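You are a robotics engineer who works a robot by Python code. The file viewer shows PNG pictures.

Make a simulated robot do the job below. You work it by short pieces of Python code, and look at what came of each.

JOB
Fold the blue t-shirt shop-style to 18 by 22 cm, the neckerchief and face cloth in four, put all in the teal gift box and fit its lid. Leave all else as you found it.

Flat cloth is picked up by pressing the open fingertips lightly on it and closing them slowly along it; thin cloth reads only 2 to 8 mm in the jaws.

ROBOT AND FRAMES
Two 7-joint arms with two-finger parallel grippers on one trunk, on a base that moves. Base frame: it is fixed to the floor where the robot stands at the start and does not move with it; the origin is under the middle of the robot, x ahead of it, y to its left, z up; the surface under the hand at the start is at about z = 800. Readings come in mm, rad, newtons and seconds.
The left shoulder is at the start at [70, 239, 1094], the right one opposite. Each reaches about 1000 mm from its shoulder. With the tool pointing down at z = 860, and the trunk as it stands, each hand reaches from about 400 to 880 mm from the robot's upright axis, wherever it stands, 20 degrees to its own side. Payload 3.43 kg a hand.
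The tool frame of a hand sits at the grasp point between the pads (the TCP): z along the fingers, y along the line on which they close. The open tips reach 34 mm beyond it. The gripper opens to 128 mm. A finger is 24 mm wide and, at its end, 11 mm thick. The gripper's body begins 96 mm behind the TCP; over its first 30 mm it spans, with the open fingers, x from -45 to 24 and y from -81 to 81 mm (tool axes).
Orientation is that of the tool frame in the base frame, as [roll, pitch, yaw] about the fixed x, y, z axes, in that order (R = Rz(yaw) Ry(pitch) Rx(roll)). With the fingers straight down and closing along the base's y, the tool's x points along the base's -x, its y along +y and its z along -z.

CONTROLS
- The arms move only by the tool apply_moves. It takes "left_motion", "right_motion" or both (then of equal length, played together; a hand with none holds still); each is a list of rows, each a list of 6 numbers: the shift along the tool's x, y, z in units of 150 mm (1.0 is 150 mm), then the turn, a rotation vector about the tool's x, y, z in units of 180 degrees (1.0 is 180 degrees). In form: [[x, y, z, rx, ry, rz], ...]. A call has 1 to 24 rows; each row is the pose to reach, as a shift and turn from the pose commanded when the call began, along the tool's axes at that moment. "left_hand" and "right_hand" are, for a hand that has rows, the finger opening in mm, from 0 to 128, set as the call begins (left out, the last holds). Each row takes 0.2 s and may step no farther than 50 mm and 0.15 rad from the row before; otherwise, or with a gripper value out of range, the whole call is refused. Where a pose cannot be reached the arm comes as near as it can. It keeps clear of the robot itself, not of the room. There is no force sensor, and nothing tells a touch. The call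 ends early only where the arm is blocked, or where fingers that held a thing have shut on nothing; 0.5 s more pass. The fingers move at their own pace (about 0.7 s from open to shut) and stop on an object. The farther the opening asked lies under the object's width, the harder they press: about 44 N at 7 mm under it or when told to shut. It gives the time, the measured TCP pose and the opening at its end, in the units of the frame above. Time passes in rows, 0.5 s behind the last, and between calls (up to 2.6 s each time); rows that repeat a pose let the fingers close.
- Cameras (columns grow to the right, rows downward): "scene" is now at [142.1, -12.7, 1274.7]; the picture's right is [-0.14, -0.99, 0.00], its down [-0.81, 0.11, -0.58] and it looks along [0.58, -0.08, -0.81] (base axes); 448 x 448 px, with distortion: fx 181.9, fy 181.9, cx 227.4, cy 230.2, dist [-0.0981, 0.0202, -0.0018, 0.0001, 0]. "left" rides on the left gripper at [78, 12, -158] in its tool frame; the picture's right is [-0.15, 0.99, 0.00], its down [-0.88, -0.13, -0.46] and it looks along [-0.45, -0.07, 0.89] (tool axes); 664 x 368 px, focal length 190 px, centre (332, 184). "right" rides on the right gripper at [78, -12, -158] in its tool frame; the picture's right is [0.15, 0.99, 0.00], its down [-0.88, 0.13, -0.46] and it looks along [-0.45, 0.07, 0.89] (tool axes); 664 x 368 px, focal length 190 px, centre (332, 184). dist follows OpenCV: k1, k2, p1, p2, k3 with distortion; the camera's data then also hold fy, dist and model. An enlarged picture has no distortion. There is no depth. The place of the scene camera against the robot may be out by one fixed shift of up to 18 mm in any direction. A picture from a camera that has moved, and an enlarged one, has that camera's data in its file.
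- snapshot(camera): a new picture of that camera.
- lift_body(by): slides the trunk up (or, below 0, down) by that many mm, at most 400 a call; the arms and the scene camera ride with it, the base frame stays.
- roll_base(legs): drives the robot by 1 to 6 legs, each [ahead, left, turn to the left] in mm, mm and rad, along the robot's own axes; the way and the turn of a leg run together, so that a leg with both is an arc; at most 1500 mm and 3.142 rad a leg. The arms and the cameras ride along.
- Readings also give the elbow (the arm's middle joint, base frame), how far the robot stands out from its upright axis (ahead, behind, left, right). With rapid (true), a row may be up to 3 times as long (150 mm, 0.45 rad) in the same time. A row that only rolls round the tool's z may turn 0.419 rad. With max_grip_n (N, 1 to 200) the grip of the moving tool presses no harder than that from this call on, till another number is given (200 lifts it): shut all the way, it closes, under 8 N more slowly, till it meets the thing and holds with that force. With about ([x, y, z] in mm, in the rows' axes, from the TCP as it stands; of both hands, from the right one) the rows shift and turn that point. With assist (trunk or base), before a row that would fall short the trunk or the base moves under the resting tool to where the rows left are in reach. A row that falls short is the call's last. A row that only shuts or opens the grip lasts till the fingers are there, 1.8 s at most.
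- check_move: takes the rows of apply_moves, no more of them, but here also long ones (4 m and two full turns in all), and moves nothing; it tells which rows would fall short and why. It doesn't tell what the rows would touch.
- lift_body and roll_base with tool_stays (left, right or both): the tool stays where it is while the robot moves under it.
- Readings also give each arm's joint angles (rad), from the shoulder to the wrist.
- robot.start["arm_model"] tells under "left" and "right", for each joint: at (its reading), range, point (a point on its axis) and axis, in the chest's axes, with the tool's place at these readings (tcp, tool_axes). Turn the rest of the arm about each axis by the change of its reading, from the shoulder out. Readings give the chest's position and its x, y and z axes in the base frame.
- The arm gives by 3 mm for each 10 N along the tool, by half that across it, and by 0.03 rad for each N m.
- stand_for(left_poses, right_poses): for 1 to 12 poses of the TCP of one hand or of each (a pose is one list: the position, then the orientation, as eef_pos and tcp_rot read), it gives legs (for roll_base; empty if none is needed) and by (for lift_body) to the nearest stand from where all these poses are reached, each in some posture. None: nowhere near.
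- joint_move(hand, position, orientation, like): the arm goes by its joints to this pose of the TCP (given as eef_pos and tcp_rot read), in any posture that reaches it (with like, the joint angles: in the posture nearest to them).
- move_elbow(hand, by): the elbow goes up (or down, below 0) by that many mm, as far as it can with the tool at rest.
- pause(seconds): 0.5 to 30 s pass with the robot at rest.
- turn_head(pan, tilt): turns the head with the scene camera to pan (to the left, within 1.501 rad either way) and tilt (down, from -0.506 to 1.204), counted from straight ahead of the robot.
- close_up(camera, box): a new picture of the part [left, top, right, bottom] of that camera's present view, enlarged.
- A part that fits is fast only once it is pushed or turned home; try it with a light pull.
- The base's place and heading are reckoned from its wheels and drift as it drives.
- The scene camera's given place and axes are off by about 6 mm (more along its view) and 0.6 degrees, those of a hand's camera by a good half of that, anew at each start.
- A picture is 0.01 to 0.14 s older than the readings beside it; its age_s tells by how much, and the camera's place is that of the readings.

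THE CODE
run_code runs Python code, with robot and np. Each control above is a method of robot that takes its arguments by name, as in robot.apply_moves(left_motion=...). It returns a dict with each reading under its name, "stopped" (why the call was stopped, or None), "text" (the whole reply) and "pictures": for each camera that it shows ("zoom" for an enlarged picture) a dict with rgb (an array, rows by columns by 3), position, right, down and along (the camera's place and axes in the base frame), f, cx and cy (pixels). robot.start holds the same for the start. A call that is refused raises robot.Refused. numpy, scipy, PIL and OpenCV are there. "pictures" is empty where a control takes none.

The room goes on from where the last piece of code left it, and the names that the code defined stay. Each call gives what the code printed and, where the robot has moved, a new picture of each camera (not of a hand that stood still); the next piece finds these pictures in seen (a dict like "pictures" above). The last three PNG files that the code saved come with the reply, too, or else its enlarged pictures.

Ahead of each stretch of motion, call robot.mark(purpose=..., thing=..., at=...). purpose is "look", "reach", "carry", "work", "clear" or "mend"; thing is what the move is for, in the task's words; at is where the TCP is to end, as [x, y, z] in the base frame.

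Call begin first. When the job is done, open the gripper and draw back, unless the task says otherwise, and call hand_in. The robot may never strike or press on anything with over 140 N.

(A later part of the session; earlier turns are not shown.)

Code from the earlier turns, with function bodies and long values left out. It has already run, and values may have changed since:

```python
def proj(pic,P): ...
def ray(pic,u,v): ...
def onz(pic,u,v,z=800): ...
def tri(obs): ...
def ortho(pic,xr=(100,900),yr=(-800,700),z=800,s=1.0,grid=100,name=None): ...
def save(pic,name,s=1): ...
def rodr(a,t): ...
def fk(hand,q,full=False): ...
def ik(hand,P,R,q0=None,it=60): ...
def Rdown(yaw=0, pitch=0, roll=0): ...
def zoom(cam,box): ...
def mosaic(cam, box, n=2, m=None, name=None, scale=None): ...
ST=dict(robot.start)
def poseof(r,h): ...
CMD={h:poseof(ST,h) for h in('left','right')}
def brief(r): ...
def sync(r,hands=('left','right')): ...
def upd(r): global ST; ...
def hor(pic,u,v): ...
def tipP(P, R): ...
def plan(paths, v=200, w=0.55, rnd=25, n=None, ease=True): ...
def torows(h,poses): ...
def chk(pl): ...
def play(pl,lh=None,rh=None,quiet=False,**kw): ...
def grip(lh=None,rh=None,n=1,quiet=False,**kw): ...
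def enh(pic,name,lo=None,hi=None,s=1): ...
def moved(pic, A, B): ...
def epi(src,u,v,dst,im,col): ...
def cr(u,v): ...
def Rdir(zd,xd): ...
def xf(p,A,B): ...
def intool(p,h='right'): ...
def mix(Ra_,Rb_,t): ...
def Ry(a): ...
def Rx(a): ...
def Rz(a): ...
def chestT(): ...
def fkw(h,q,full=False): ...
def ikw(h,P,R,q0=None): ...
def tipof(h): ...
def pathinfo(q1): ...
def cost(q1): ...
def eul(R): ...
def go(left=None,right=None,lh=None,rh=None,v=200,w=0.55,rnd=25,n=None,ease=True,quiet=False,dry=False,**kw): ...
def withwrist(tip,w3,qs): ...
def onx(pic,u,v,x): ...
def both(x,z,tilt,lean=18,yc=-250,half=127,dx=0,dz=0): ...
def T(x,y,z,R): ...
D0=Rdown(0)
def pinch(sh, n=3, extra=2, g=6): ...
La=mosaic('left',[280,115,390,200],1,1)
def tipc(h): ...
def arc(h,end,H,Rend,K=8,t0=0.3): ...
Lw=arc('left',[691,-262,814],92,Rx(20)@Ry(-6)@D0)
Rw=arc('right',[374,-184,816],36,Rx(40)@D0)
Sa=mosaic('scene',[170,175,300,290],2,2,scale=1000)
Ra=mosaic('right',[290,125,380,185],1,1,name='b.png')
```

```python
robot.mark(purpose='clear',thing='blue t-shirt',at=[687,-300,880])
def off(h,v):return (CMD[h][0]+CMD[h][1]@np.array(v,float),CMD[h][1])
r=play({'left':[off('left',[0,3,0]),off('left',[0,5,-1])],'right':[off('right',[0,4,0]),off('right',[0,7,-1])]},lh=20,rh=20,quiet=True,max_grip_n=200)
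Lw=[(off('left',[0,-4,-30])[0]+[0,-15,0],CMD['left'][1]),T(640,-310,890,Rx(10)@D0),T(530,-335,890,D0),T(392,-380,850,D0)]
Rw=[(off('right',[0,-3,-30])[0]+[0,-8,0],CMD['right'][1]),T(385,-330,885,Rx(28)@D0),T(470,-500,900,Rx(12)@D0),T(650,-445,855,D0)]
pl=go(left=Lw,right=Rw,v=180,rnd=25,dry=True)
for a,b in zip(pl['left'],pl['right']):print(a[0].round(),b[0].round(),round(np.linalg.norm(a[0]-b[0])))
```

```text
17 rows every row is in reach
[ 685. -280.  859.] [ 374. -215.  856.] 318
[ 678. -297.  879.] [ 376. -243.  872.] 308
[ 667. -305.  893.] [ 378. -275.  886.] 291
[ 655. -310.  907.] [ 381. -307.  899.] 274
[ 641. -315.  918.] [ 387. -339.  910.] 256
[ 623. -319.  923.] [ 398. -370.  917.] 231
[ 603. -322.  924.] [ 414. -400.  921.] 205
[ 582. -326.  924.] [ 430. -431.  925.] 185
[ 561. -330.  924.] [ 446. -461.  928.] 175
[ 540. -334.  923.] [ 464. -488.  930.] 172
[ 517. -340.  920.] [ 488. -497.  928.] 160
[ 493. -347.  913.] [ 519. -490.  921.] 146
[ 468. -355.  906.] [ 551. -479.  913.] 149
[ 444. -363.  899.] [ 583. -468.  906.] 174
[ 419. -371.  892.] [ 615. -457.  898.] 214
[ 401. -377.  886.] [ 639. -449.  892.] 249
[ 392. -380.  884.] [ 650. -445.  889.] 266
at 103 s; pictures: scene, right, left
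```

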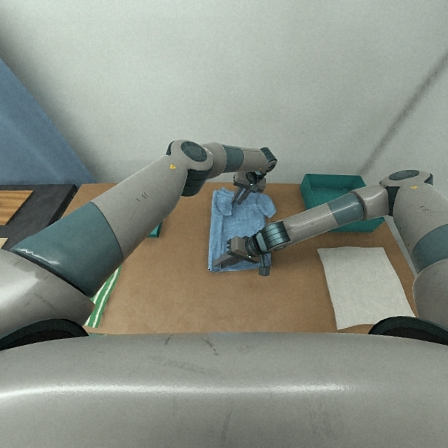

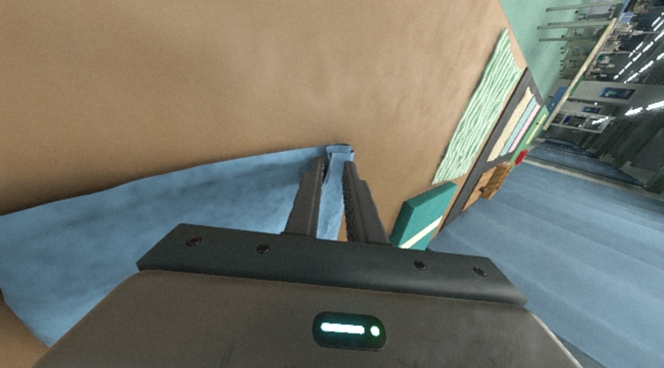

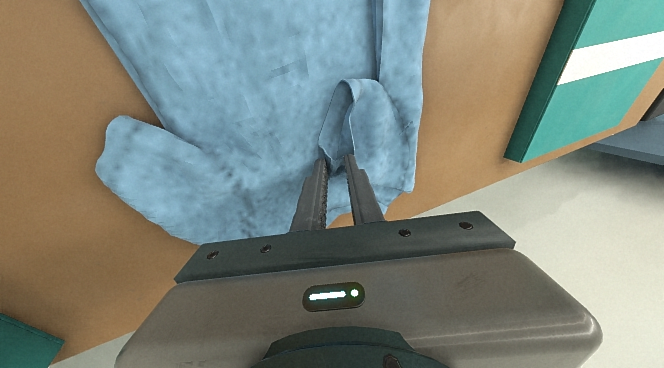

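```python
Lw=[Lw[0],T(630,-270,890,Rx(8)@D0),T(500,-245,890,D0),T(392,-380,850,D0)]
Rw=[Rw[0],T(400,-370,885,Rx(25)@D0),T(510,-505,900,Rx(10)@D0),T(660,-450,858,D0)]
pl=go(left=Lw,right=Rw,v=190,rnd=25,dry=True)
print([round(np.linalg.norm(a[0]-b[0])) for a,b in zip(pl['left'],pl['right'])])
robot.mark(purpose='reach',thing='blue t-shirt',at=[660,-450,892])
r=go(left=Lw,right=Rw,v=190,rnd=25)
La=mosaic('left',[230,40,560,230],2,2,scale=600)
Ra=mosaic('right',[250,60,560,260],2,2,scale=600);enh(Ra,'c.png')
ortho(La,xr=(320,560),yr=(-440,-100),z=804,s=2.5,grid=20,name='a.png')
ortho(Ra,xr=(560,830),yr=(-500,-100),z=805,s=2.5,grid=20,name='b.png');
```

```text
16 rows every row is in reach
[317, 304, 284, 267, 256, 244, 226, 217, 227, 244, 240, 222, 220, 238, 263, 277]
t=106.7 stop=None base=[-17.5, -215.2, 0.003] chest=[-14.9, -219.2, 1289.3]
 left: [ 390.8 -379.3  882.6] w=20.0 err=[-1.2  0.7 -1.4] [ 0.01 -0.   -0.  ] elbow=[465.0, -77.0, 1252.0] q=[1.511, -0.168, -1.983, 1.731, -1.705, 1.192, -1.21]
 right: [ 659.9 -449.7  892.4] w=20.4 err=[-0.1  0.3  0.4] [0.   0.   0.01] elbow=[433.0, -649.0, 1290.0] q=[1.616, 0.534, -2.107, 1.422, -1.449, 1.066, -2.297]
at 107 s; pictures: scene, right, left, c.png, a.png, b.png
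```

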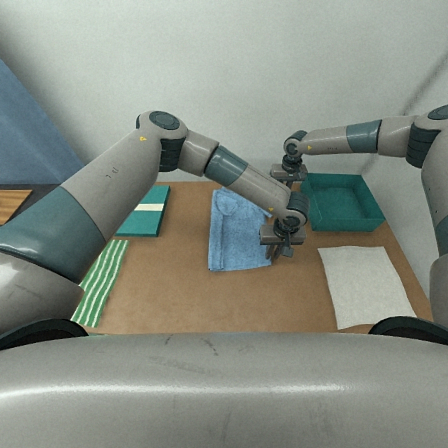

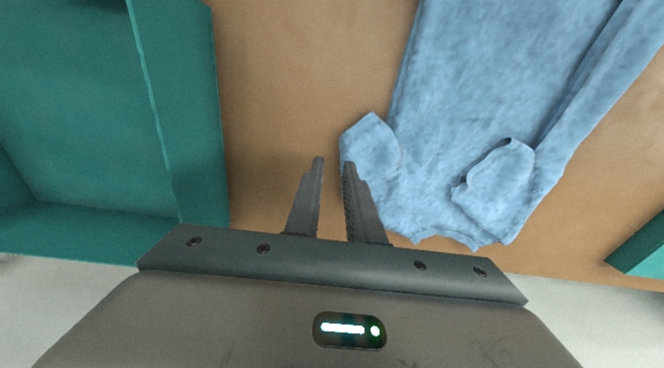

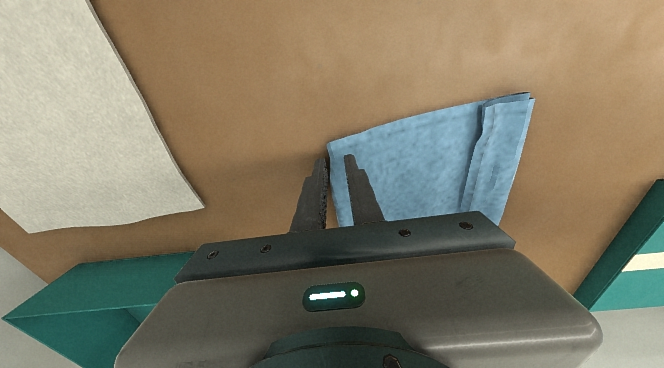

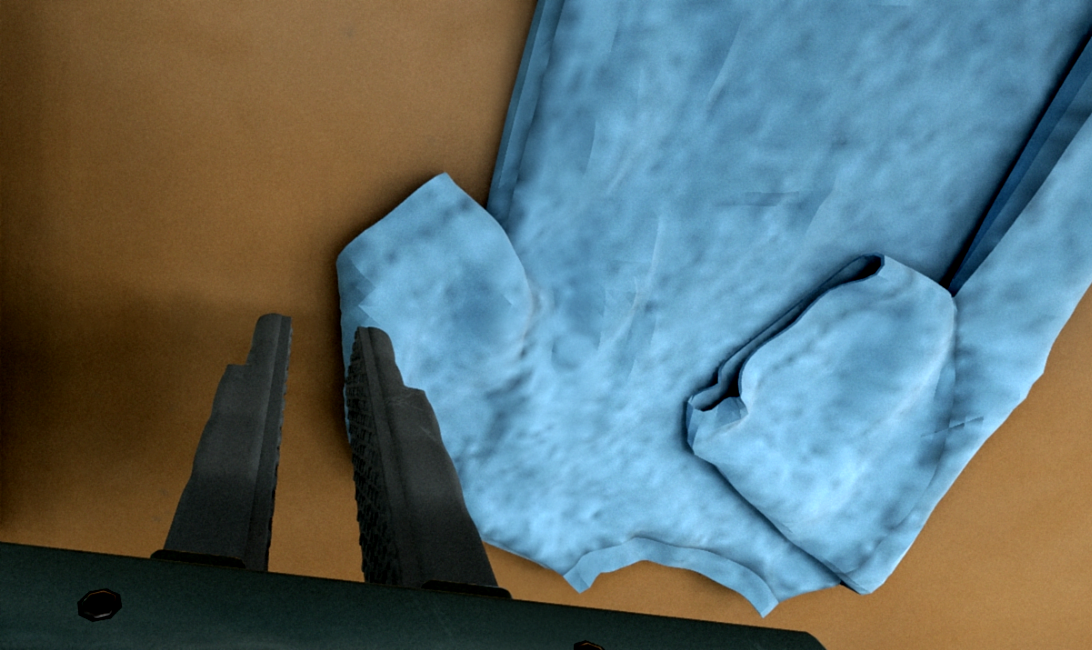

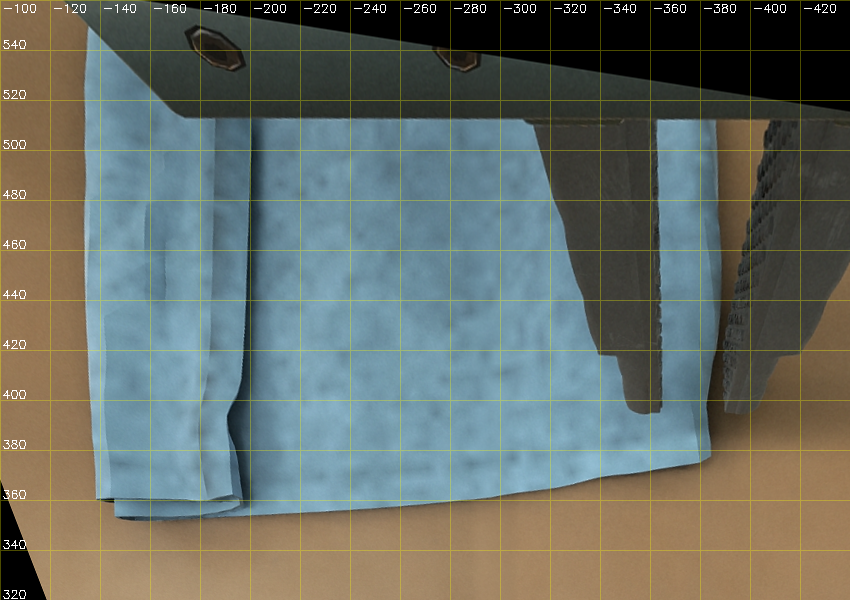

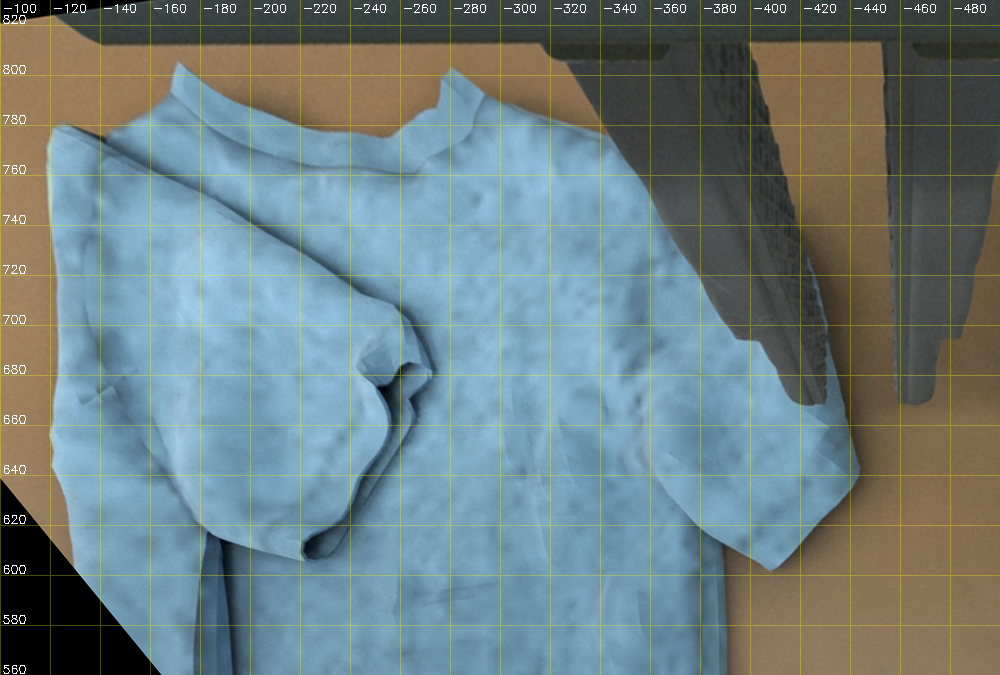

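```python
sync(ST)
robot.mark(purpose='reach',thing='blue t-shirt',at=[617,-417,834])
r=go(left=[T(392,-378,830,D0),T(392,-378,800.5,D0)],right=[T(618,-417,836,D0),T(617,-417,800.5,D0)],lh=38,rh=38,v=70,rnd=8)
La=mosaic('left',[280,115,390,200],1,1)
Ra=mosaic('right',[280,115,390,200],1,1)
save(np.hstack([La['rgb'][:,100:560],Ra['rgb'][:,100:560]]),'a.png')
```

```text
t=108.9 stop=None base=[-17.4, -215.2, 0.003] chest=[-16.4, -218.5, 1289.6]
 left: [ 391.6 -378.4  837.6] w=38.1 err=[-0.4 -0.4  3.1] [ 0. -0. -0.] elbow=[460.0, -80.0, 1219.0] q=[1.436, -0.176, -2.039, 1.669, -1.766, 1.15, -1.229]
 right: [ 617.6 -416.5  837. ] w=38.5 err=[0.6 0.5 2.5] [ 0.01 -0.   -0.  ] elbow=[438.0, -638.0, 1261.0] q=[1.539, 0.504, -2.138, 1.511, -1.567, 0.983, -2.121]
at 109 s; pictures: scene, right, left, a.png
```

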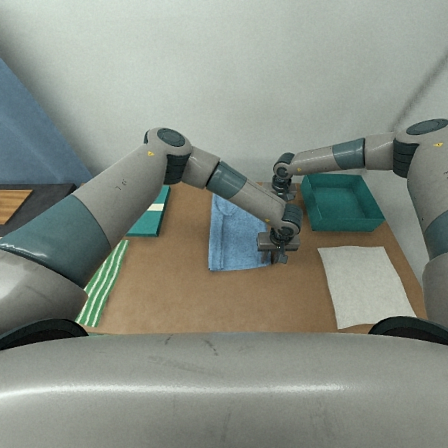

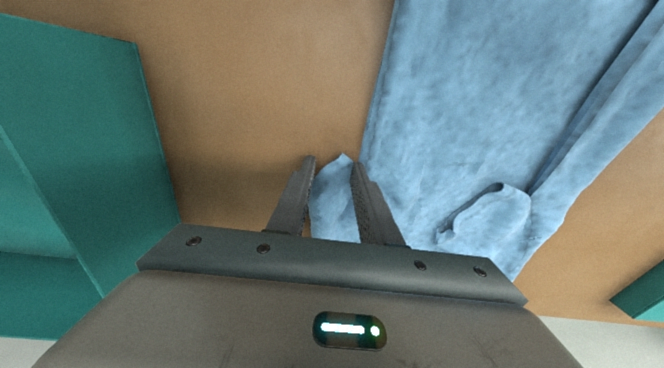

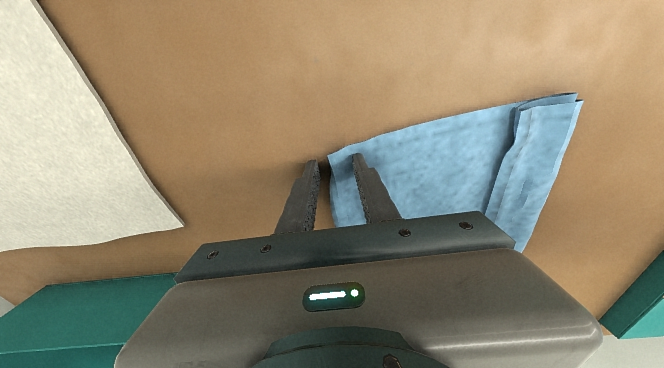

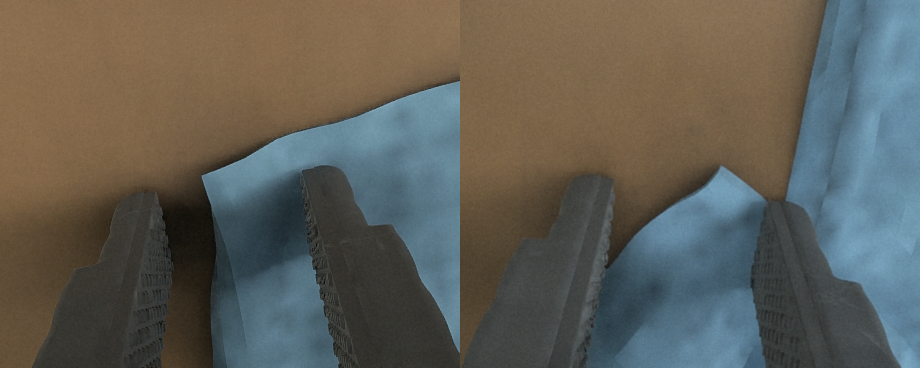

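```python
robot.mark(purpose='work',thing='blue t-shirt',at=[622,-255,855])
r=pinch({'left':[0,15,0.7],'right':[0,13,0.7]},n=8,extra=1)
r=grip(lh=0,rh=0,max_grip_n=30)
La=mosaic('left',[280,115,390,200],1,1)
Ra=mosaic('right',[280,115,390,200],1,1)
save(np.hstack([La['rgb'][:,100:560],Ra['rgb'][:,100:560]]),'a.png')
```

```text
t=111.4 stop=None base=[-17.4, -215.2, 0.003] chest=[-16.1, -218.3, 1289.3]
 left: [ 391.6 -363.4  837.6] w=2.6 err=[-0.4 -0.4  2.4] [-0. -0.  0.] elbow=[463.0, -67.0, 1221.0] q=[1.442, -0.143, -2.044, 1.709, -1.778, 1.145, -1.215]
 right: [ 617.3 -403.1  837.1] w=3.3 err=[0.3 0.9 1.9] [ 0.01 -0.01 -0.01] elbow=[441.0, -630.1, 1260.0] q=[1.539, 0.483, -2.133, 1.517, -1.578, 0.984, -2.089]
t=111.9 stop=None base=[-17.4, -215.2, 0.003] chest=[-16.1, -218.4, 1289.3]
 left: [ 391.5 -363.5  837.6] w=2.6 err=[-0.5 -0.5  2.4] [ 0. -0. -0.] elbow=[463.0, -68.0, 1221.0] q=[1.443, -0.145, -2.046, 1.709, -1.782, 1.148, -1.21]
 right: [ 617.3 -403.2  837.1] w=3.3 err=[0.3 0.8 1.9] [ 0.01 -0.01 -0.01] elbow=[441.0, -631.0, 1260.0] q=[1.539, 0.483, -2.133, 1.517, -1.58, 0.983, -2.089]
at 112 s; pictures: scene, right, left, a.png
```

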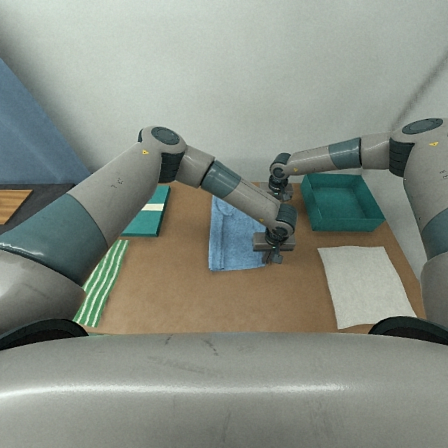

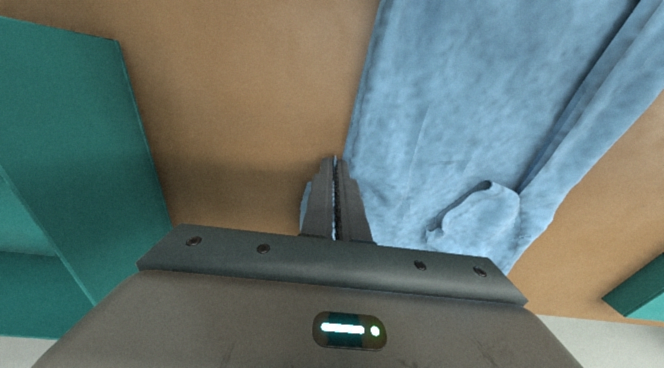

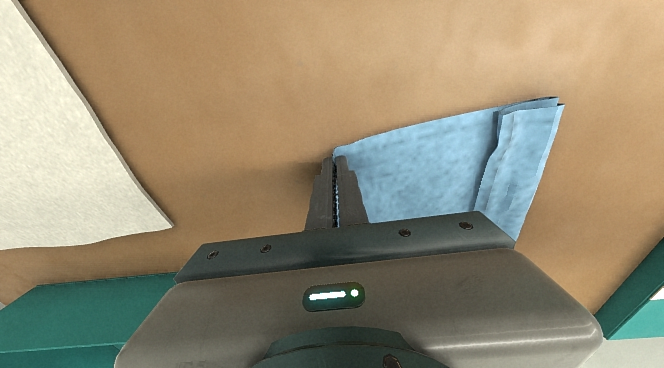

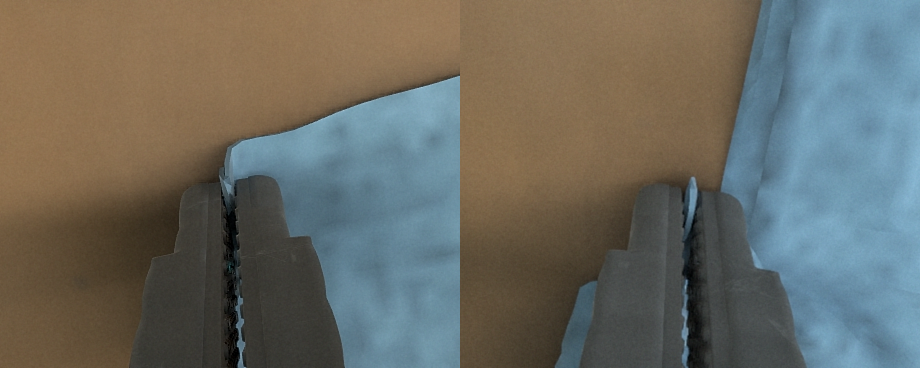

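```python
Lw=arc('left',[386,-288,816],34,Rx(-40)@D0);Rw=arc('right',[618,-243,823],72,Rx(-25)@D0)
r=go(left=Lw,right=Rw,v=90,rnd=8)
Sa=mosaic('scene',[170,175,300,290],2,2,scale=1000);enh(Sa,'a.png')
```

```text
t=116.7 stop=None base=[-17.4, -215.2, 0.003] chest=[-15.1, -215.9, 1289.4]
 left: [ 386.1 -266.1  841.2] w=2.6 err=[ 0.1  0.  -0.8] [-0.01 -0.   -0.  ] elbow=[413.0, 199.0, 1146.0] q=[1.227, 0.492, -1.99, 2.089, -2.377, 0.572, -1.241]
 right: [ 619.  -228.5  853.9] w=3.3 err=[1.  0.1 0.1] [-0.   -0.01 -0.01] elbow=[470.0, -381.0, 1245.0] q=[1.51, -0.113, -2.187, 1.101, -1.504, 1.41, -1.904]
at 117 s; pictures: scene, right, left, a.png
```

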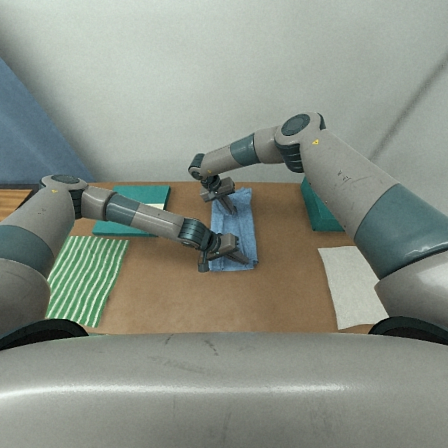

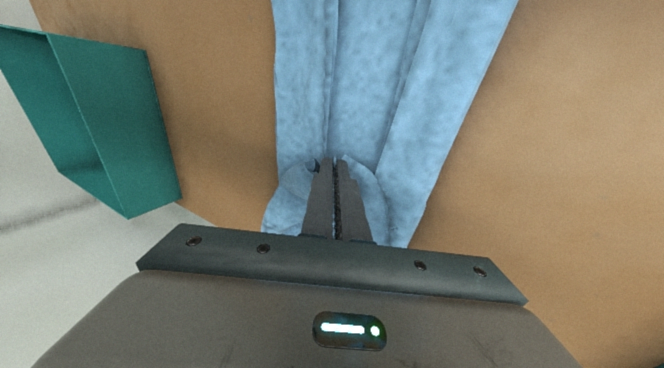

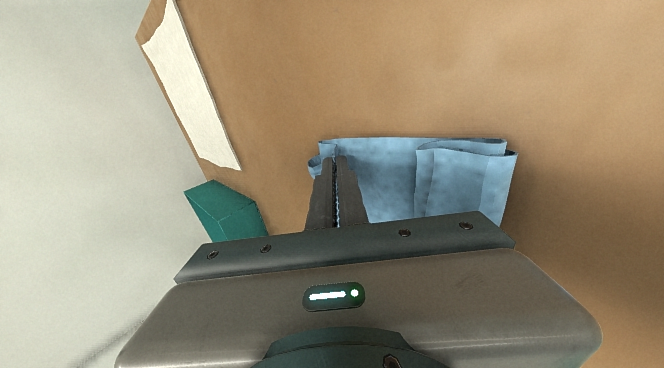

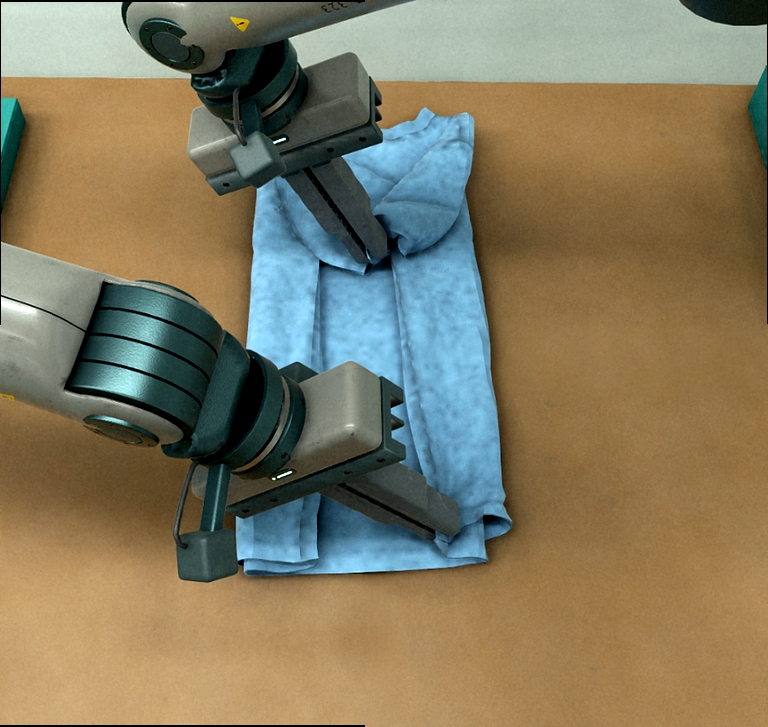

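```python
ortho(Sa,xr=(320,840),yr=(-400,-80),z=809,s=1.9,grid=20,name='a.png')
La=mosaic('left',[285,125,385,190],1,1)
Ra=mosaic('right',[250,135,400,245],1,1)
save(np.hstack([La['rgb'][:368],Ra['rgb'][:368]]),'b.png')
Sb=mosaic('scene',[215,185,265,232],1,1);enh(Sb,'c.png',s=1.5)
```

```text
at 117 s; pictures: a.png, b.png, c.png
```

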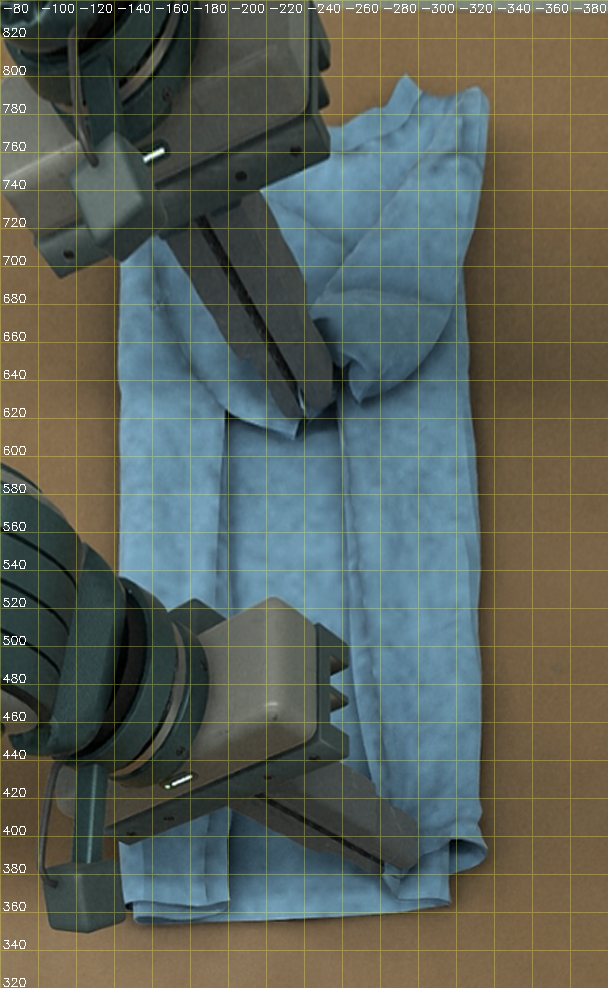

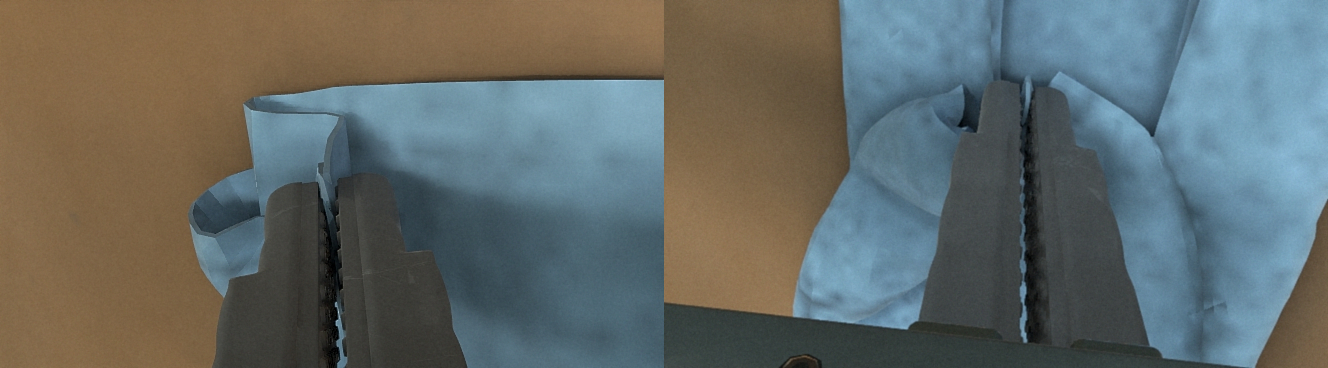

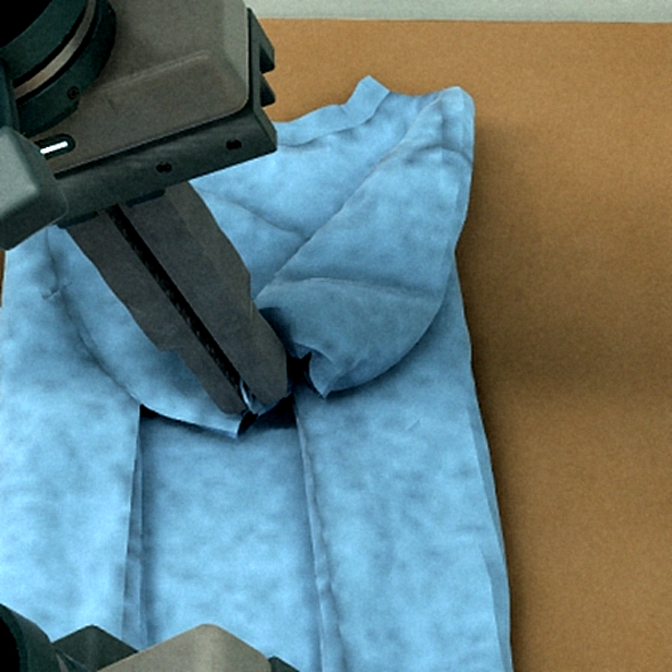

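```python
robot.mark(purpose='work',thing='blue t-shirt',at=[384,-249,842])
r=go(left=[(CMD['left'][0]+[-1,9,4],CMD['left'][1]),(CMD['left'][0]+[-2,18,0],CMD['left'][1])],right=[(CMD['right'][0]+[0,5,3],CMD['right'][1]),(CMD['right'][0]+[0,10,0],CMD['right'][1])],v=40,rnd=4)
Sa=mosaic('scene',[190,175,280,290],1,2,scale=1000)
ortho(Sa,xr=(320,840),yr=(-400,-80),z=809,s=1.9,grid=20,name='a.png');
```

```text
t=117.9 stop=None base=[-17.4, -215.2, 0.003] chest=[-15.1, -215.7, 1289.1]
 left: [ 384.2 -248.5  841.4] w=2.6 err=[ 0.2 -0.4 -0.6] [-0.01 -0.   -0.  ] elbow=[408.0, 215.0, 1152.0] q=[1.241, 0.531, -2.012, 2.112, -2.384, 0.552, -1.248]
 right: [ 619.4 -218.6  853.8] w=3.3 err=[ 1.4  0.  -0. ] [-0.   -0.01 -0.01] elbow=[468.0, -372.0, 1242.0] q=[1.503, -0.134, -2.183, 1.07, -1.499, 1.419, -1.913]
at 118 s; pictures: scene, right, left, a.png
```

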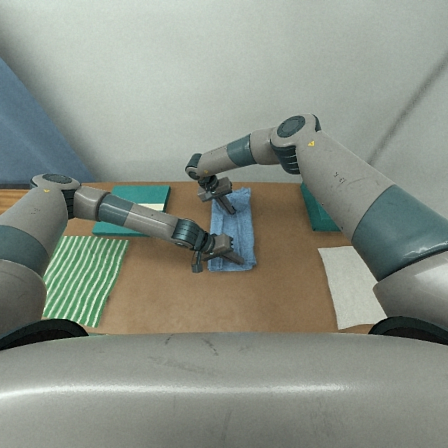

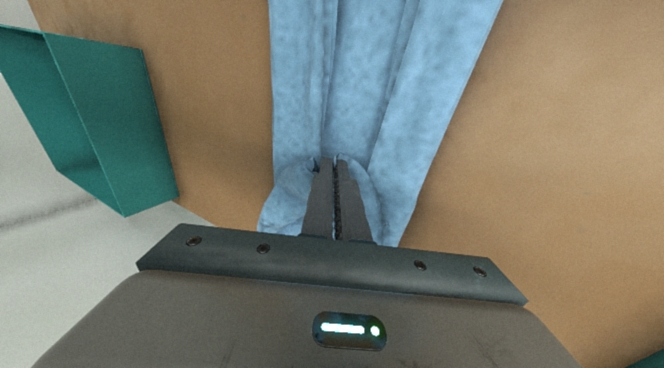

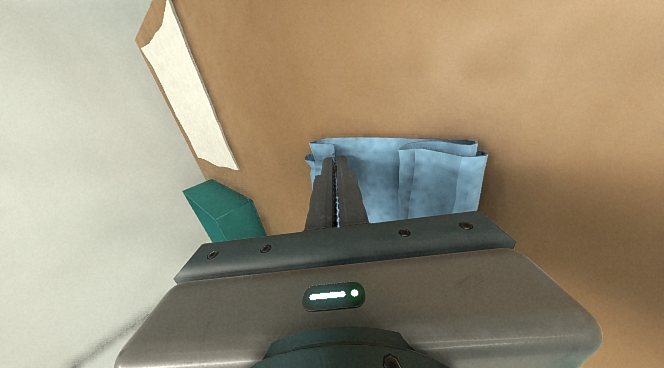

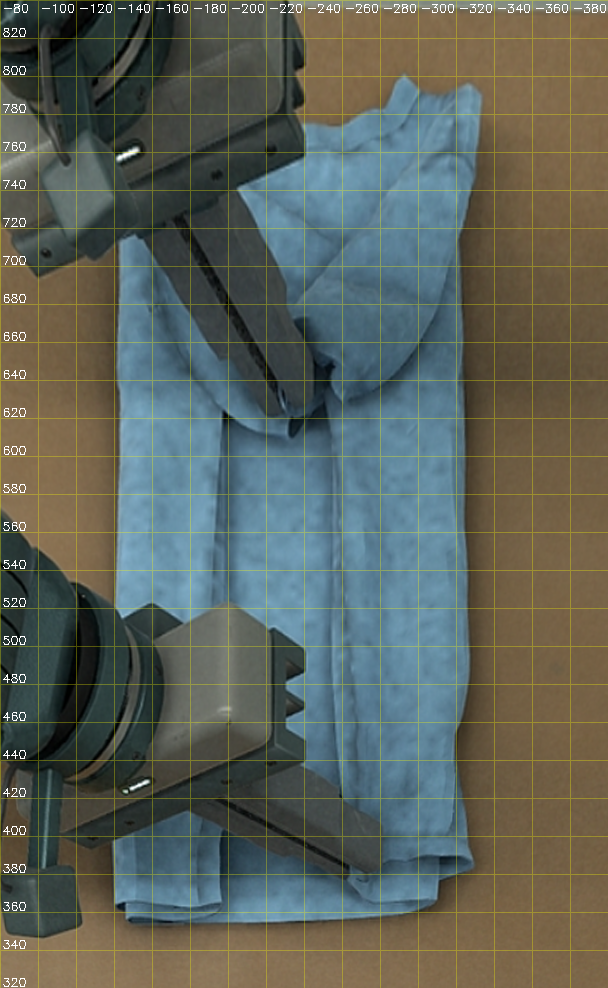

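```python
robot.mark(purpose='clear',thing='blue t-shirt',at=[640,-250,915])
r=play({'left':[off('left',[0,-4,0]),off('left',[0,-7,-1])],'right':[off('right',[0,-3,0]),off('right',[0,-6,-1])]},lh=20,rh=20,quiet=True,max_grip_n=200)
Lw=[(off('left',[0,3,-32])[0]+[0,8,0],CMD['left'][1]),T(430,-80,890,Rx(-25)@D0),T(640,10,905,Rdown(30))]
Rw=[(off('right',[0,3,-30])[0]+[0,6,0],CMD['right'][1]),T(630,-225,880,Rx(-12)@D0),T(640,-250,885,D0)]
r=go(left=Lw,right=Rw,v=180,rnd=25)
Ra=mosaic('right',[250,40,450,210],2,2,scale=800);enh(Ra,'a.png')
La=mosaic('left',[60,0,330,230],2,2,scale=600);enh(La,'b.png')
Sa=mosaic('scene',[195,180,270,280],1,2,scale=1400);enh(Sa,'c.png')
```

```text
t=122.4 stop=None base=[-17.5, -215.2, 0.003] chest=[-14.5, -216.0, 1289.3]
 left: [639.9   9.8 937.1] w=19.6 err=[-0.1 -0.2 -1.9] [-0.01  0.    0.  ] elbow=[424.0, 228.0, 1328.0] q=[1.719, 0.562, -2.138, 1.546, -1.417, 1.086, -1.705]
 right: [ 640.7 -250.3  918.8] w=20.4 err=[ 0.7 -0.3 -0.2] [-0.    0.   -0.01] elbow=[475.0, -519.0, 1287.0] q=[1.597, 0.218, -1.993, 1.381, -1.466, 1.166, -1.998]
at 122 s; pictures: scene, right, left, a.png, b.png, c.png
```

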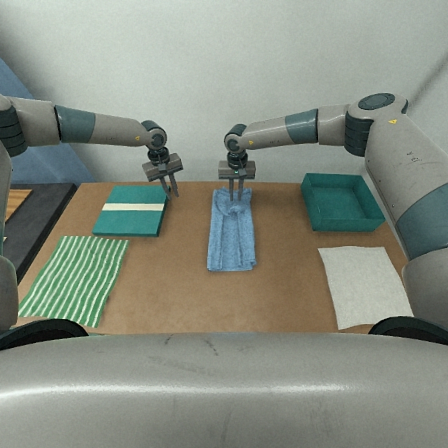

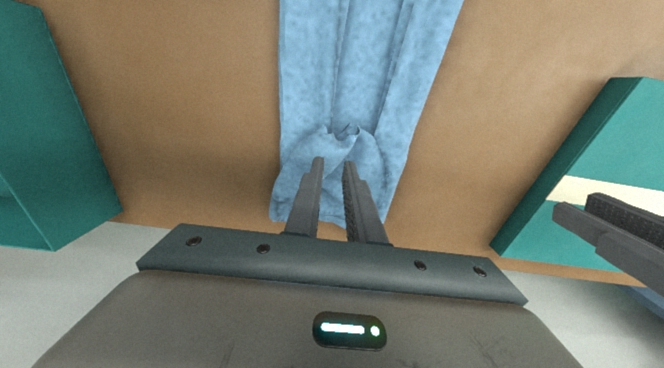

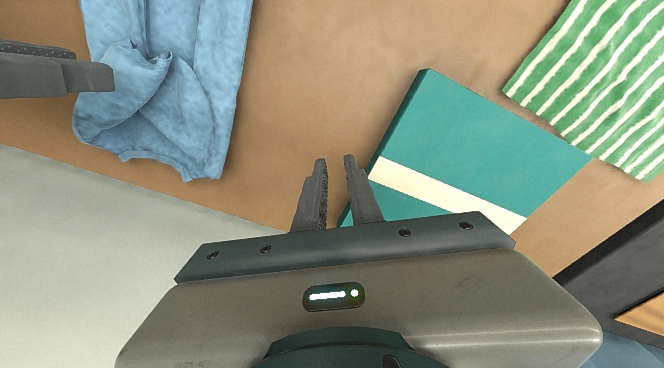

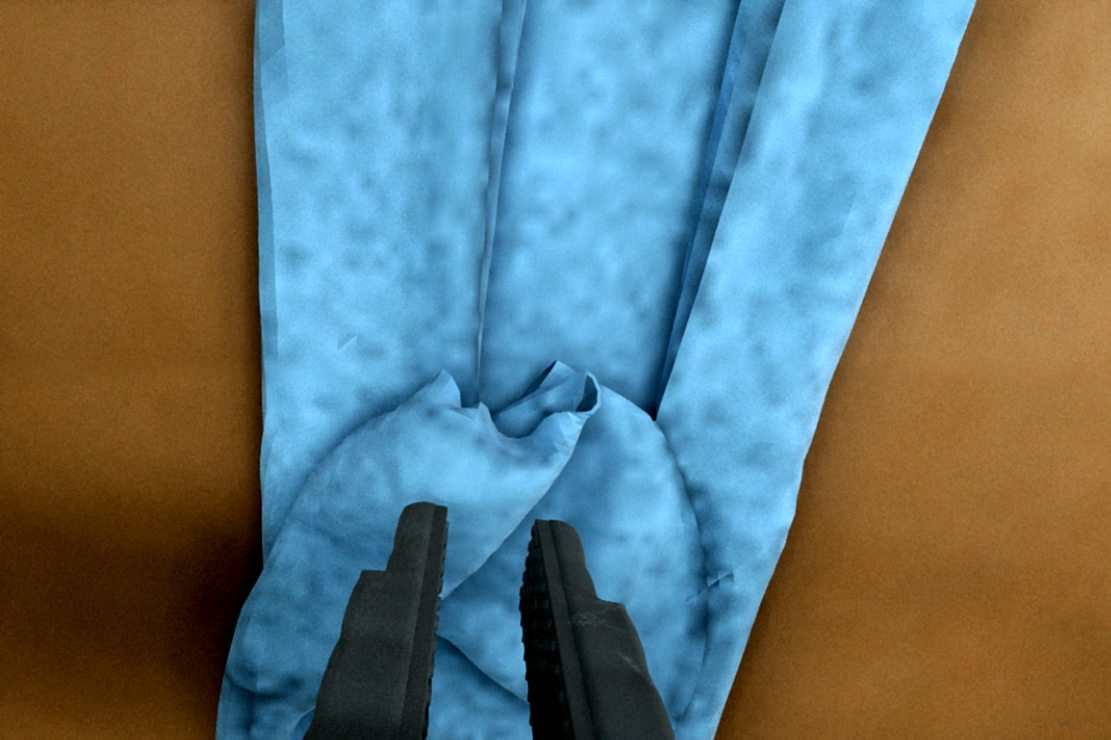

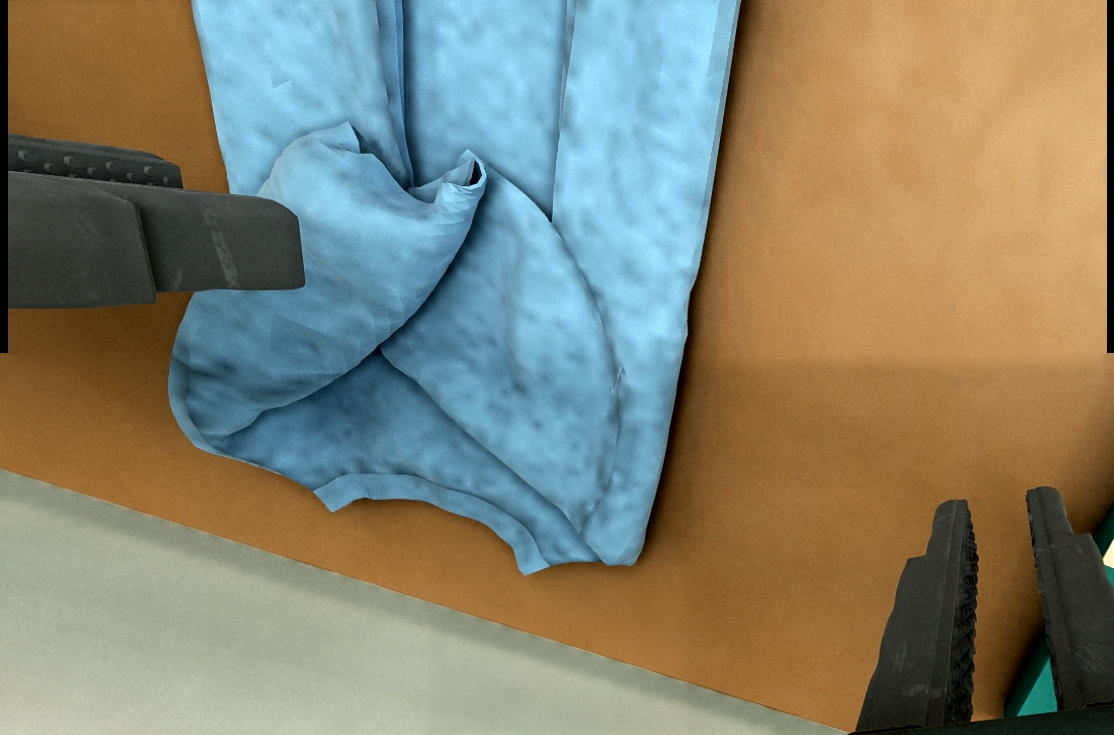

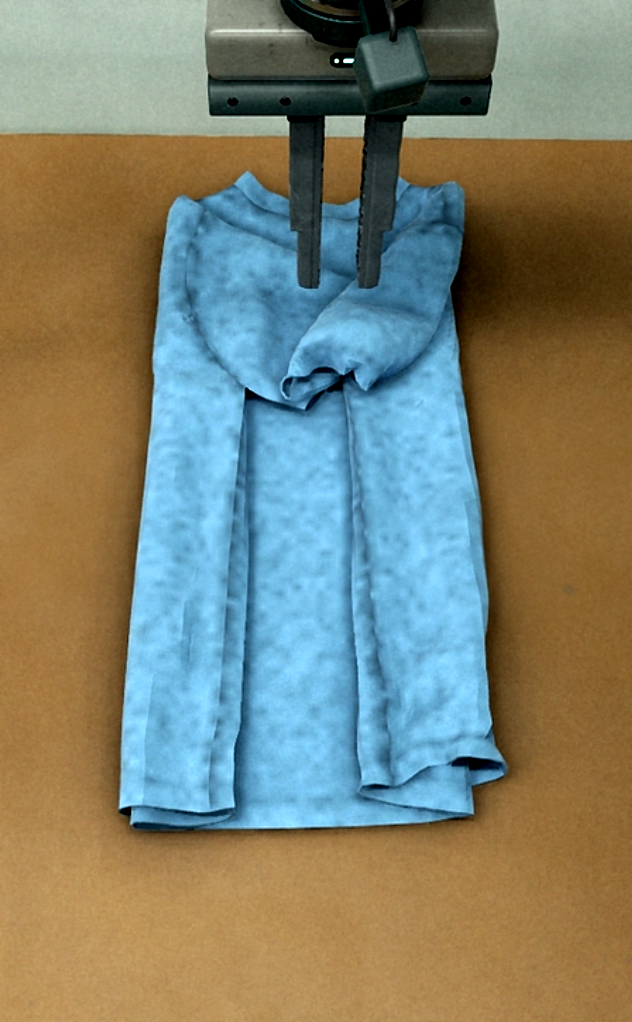

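```python
for nm,obs in [('A',[(Ra,443,371),(La,349,122),(Sa,365,391)]),('A2',[(Ra,482,402),(La,372,153),(Sa,350,366)]),('B',[(Ra,592,374),(La,482,160),(Sa,284,396)]),('C',[(Ra,557,362),(La,469,150),(Sa,305,409)]),('armpitL',[(Ra,655,420),(La,551,221),(Sa,246,388)]),('neckL',[(La,525,574),(Sa,247,171)]),('neckR',[(La,332,512),(Sa,400,176)]),('shL',[(La,637,564),(Sa,176,197)]),('shR',[(La,195,446),(Sa,459,183)]),('cross',[(La,381,349),(Sa,357,280)]),('wr',[(La,620,373),(Ra,728,578),(Sa,187,318)])]:
    p,e=tri(obs);print(nm,p,e)
Rb=mosaic('right',[305,110,375,160],1,1);enh(Rb,'a.png',s=1.4)
Lb=mosaic('left',[90,25,185,100],1,1);enh(Lb,'b.png',s=1.4)
Sb=mosaic('scene',[218,195,252,222],1,1);enh(Sb,'c.png',s=1.6)
```

```text
A [ 611.13 -265.87  818.16] [1.4, 2.7, 3.2]
A2 [ 618.24 -253.84  827.45] [2.6, 5.4, 7.4]
B [ 605.52 -218.86  819.28] [2.0, 3.5, 4.1]
C [ 604.77 -230.38  809.16] [1.3, 2.9, 3.7]
armpitL [ 617.42 -195.78  813.27] [1.1, 2.7, 3.4]
neckL [ 790.67 -195.66  817.2 ] [3.1, 3.1]
neckR [ 797.43 -296.16  807.08] [2.6, 2.6]
shL [ 772.49 -148.12  808.  ] [6.4, 6.4]
shR [ 768.14 -330.4   829.22] [2.8, 2.8]
cross [ 699.2  -263.63  813.84] [4.1, 4.1]
wr [ 665.88 -159.42  819.88] [2.5, 1.0, 3.3]
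at 122 s; pictures: a.png, b.png, c.png
```

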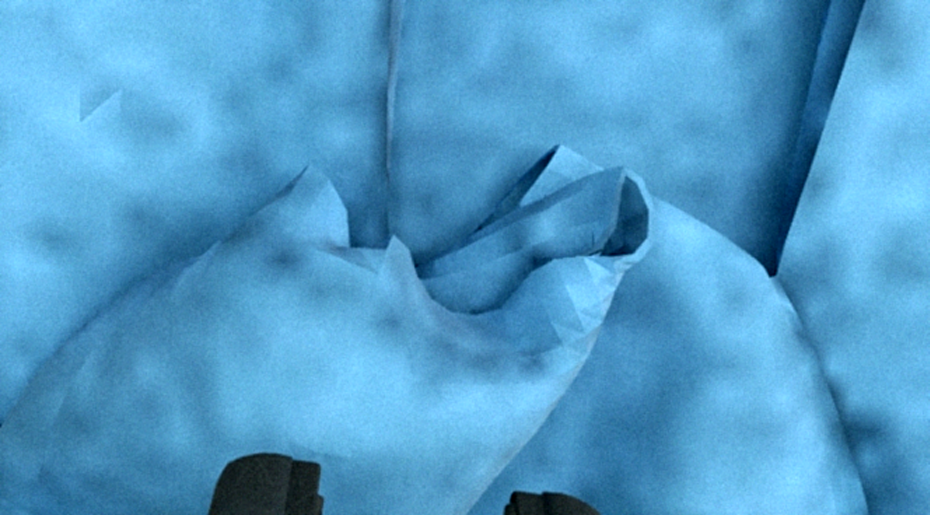

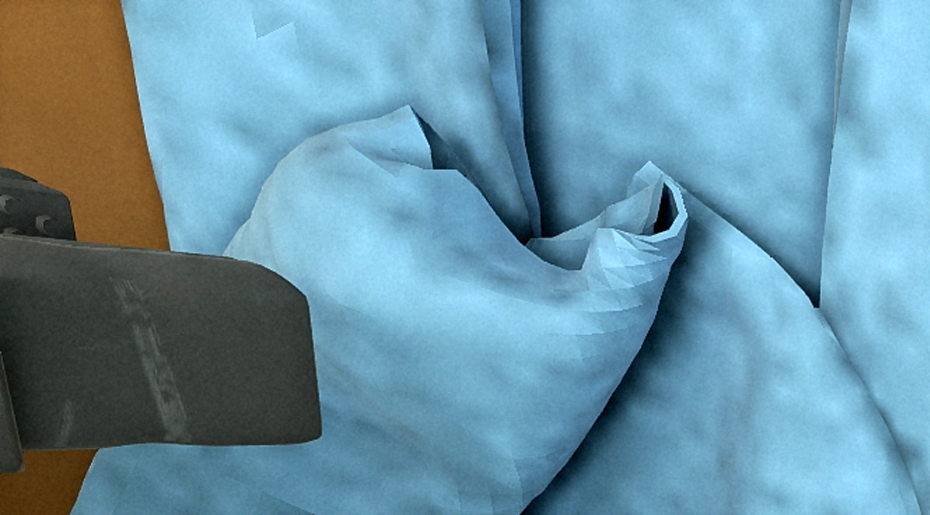

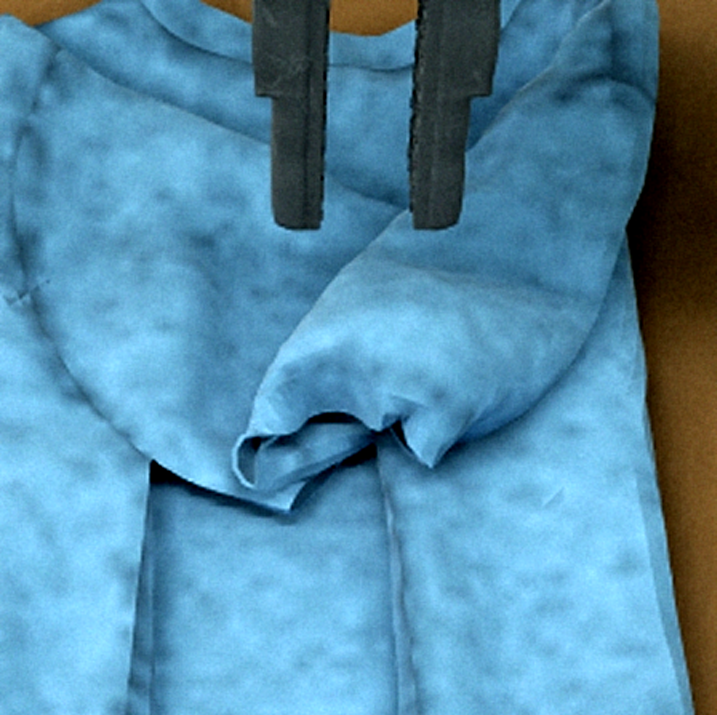

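```python
sync(ST)
robot.mark(purpose='mend',thing='blue t-shirt',at=[621,-269,851])
r=go(right=[T(622,-268,845,D0),T(621,-269,816,D0)],rh=32,v=70,rnd=8)
Ra=mosaic('right',[280,115,390,200],1,1);enh(Ra,'a.png')
Lb=mosaic('left',[80,20,185,100],1,1);enh(Lb,'b.png')
```

```text
t=124.2 stop=None base=[-17.4, -215.2, 0.003] chest=[-14.4, -216.2, 1289.7]
 left: [639.8  10.1 936.9] w=19.6 err=[-0.1  0.3 -0.2] [ 0. -0.  0.] elbow=[424.0, 228.0, 1328.0] q=[1.717, 0.562, -2.138, 1.548, -1.419, 1.084, -1.705]
 right: [ 621.8 -268.7  851. ] w=32.6 err=[0.8 0.3 1. ] [-0.  0.  0.] elbow=[471.0, -528.0, 1251.0] q=[1.515, 0.237, -2.056, 1.4, -1.545, 1.07, -1.972]
at 124 s; pictures: scene, right, a.png, b.png
```

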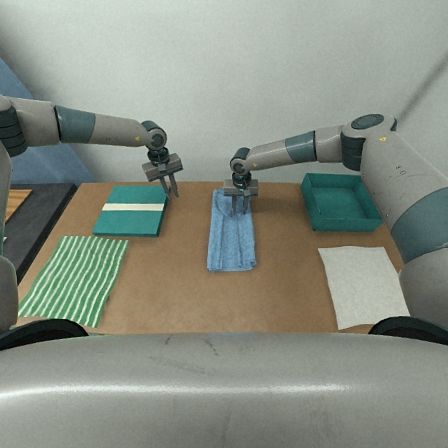

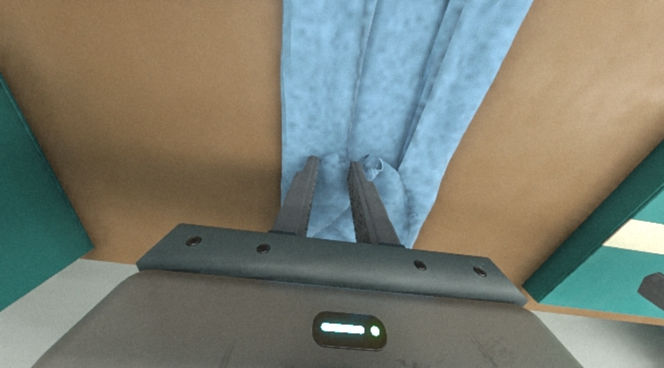

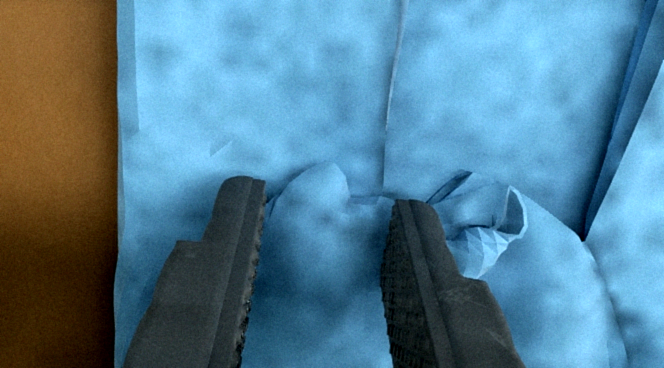

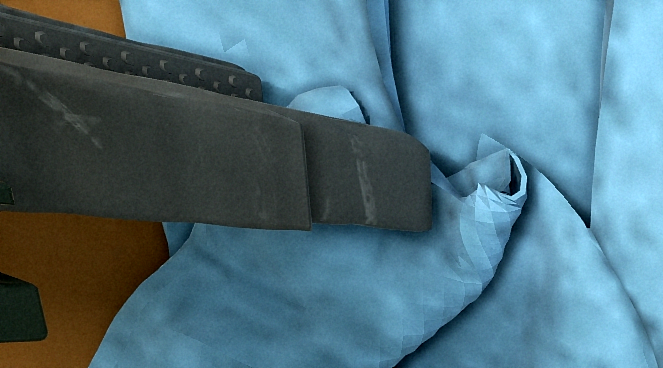

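```python
r=pinch({'right':[0,2,0]},n=7,extra=1)
r=go(right=[T(628,-262,840,D0),T(645,-245,858,D0)],v=70,rnd=8,max_grip_n=30)
Ra=mosaic('right',[260,105,420,220],1,1);enh(Ra,'a.png',s=1.2)
Lb=mosaic('left',[60,10,240,170],1,1);enh(Lb,'b.png',s=1.3)
Sb=mosaic('scene',[208,180,262,226],1,1);enh(Sb,'c.png',s=1.6)
```

```text
t=127.6 stop=None base=[-17.4, -215.2, 0.003] chest=[-14.5, -216.2, 1289.7]
 left: [639.8  10.  936.9] w=19.6 err=[-0.1  0.2 -0.2] [ 0. -0.  0.] elbow=[424.0, 228.0, 1328.0] q=[1.717, 0.562, -2.138, 1.548, -1.419, 1.084, -1.705]
 right: [ 622.  -267.6  850.3] w=3.0 err=[ 1.  -0.6  0.3] [0. 0. 0.] elbow=[471.0, -528.0, 1250.0] q=[1.511, 0.237, -2.053, 1.398, -1.545, 1.07, -1.976]
t=129.5 stop=None base=[-17.5, -215.2, 0.003] chest=[-14.3, -216.1, 1289.7]
 left: [639.8  10.1 936.9] w=19.6 err=[-0.1  0.3 -0.2] [ 0. -0.  0.] elbow=[424.0, 228.0, 1328.0] q=[1.717, 0.562, -2.138, 1.548, -1.419, 1.084, -1.705]
 right: [ 645.8 -245.4  892.4] w=2.6 err=[ 0.8 -0.4  0.4] [ 0. -0.  0.] elbow=[476.0, -508.0, 1269.0] q=[1.553, 0.192, -2.005, 1.323, -1.48, 1.14, -2.026]
at 130 s; pictures: scene, right, a.png, b.png, c.png
```

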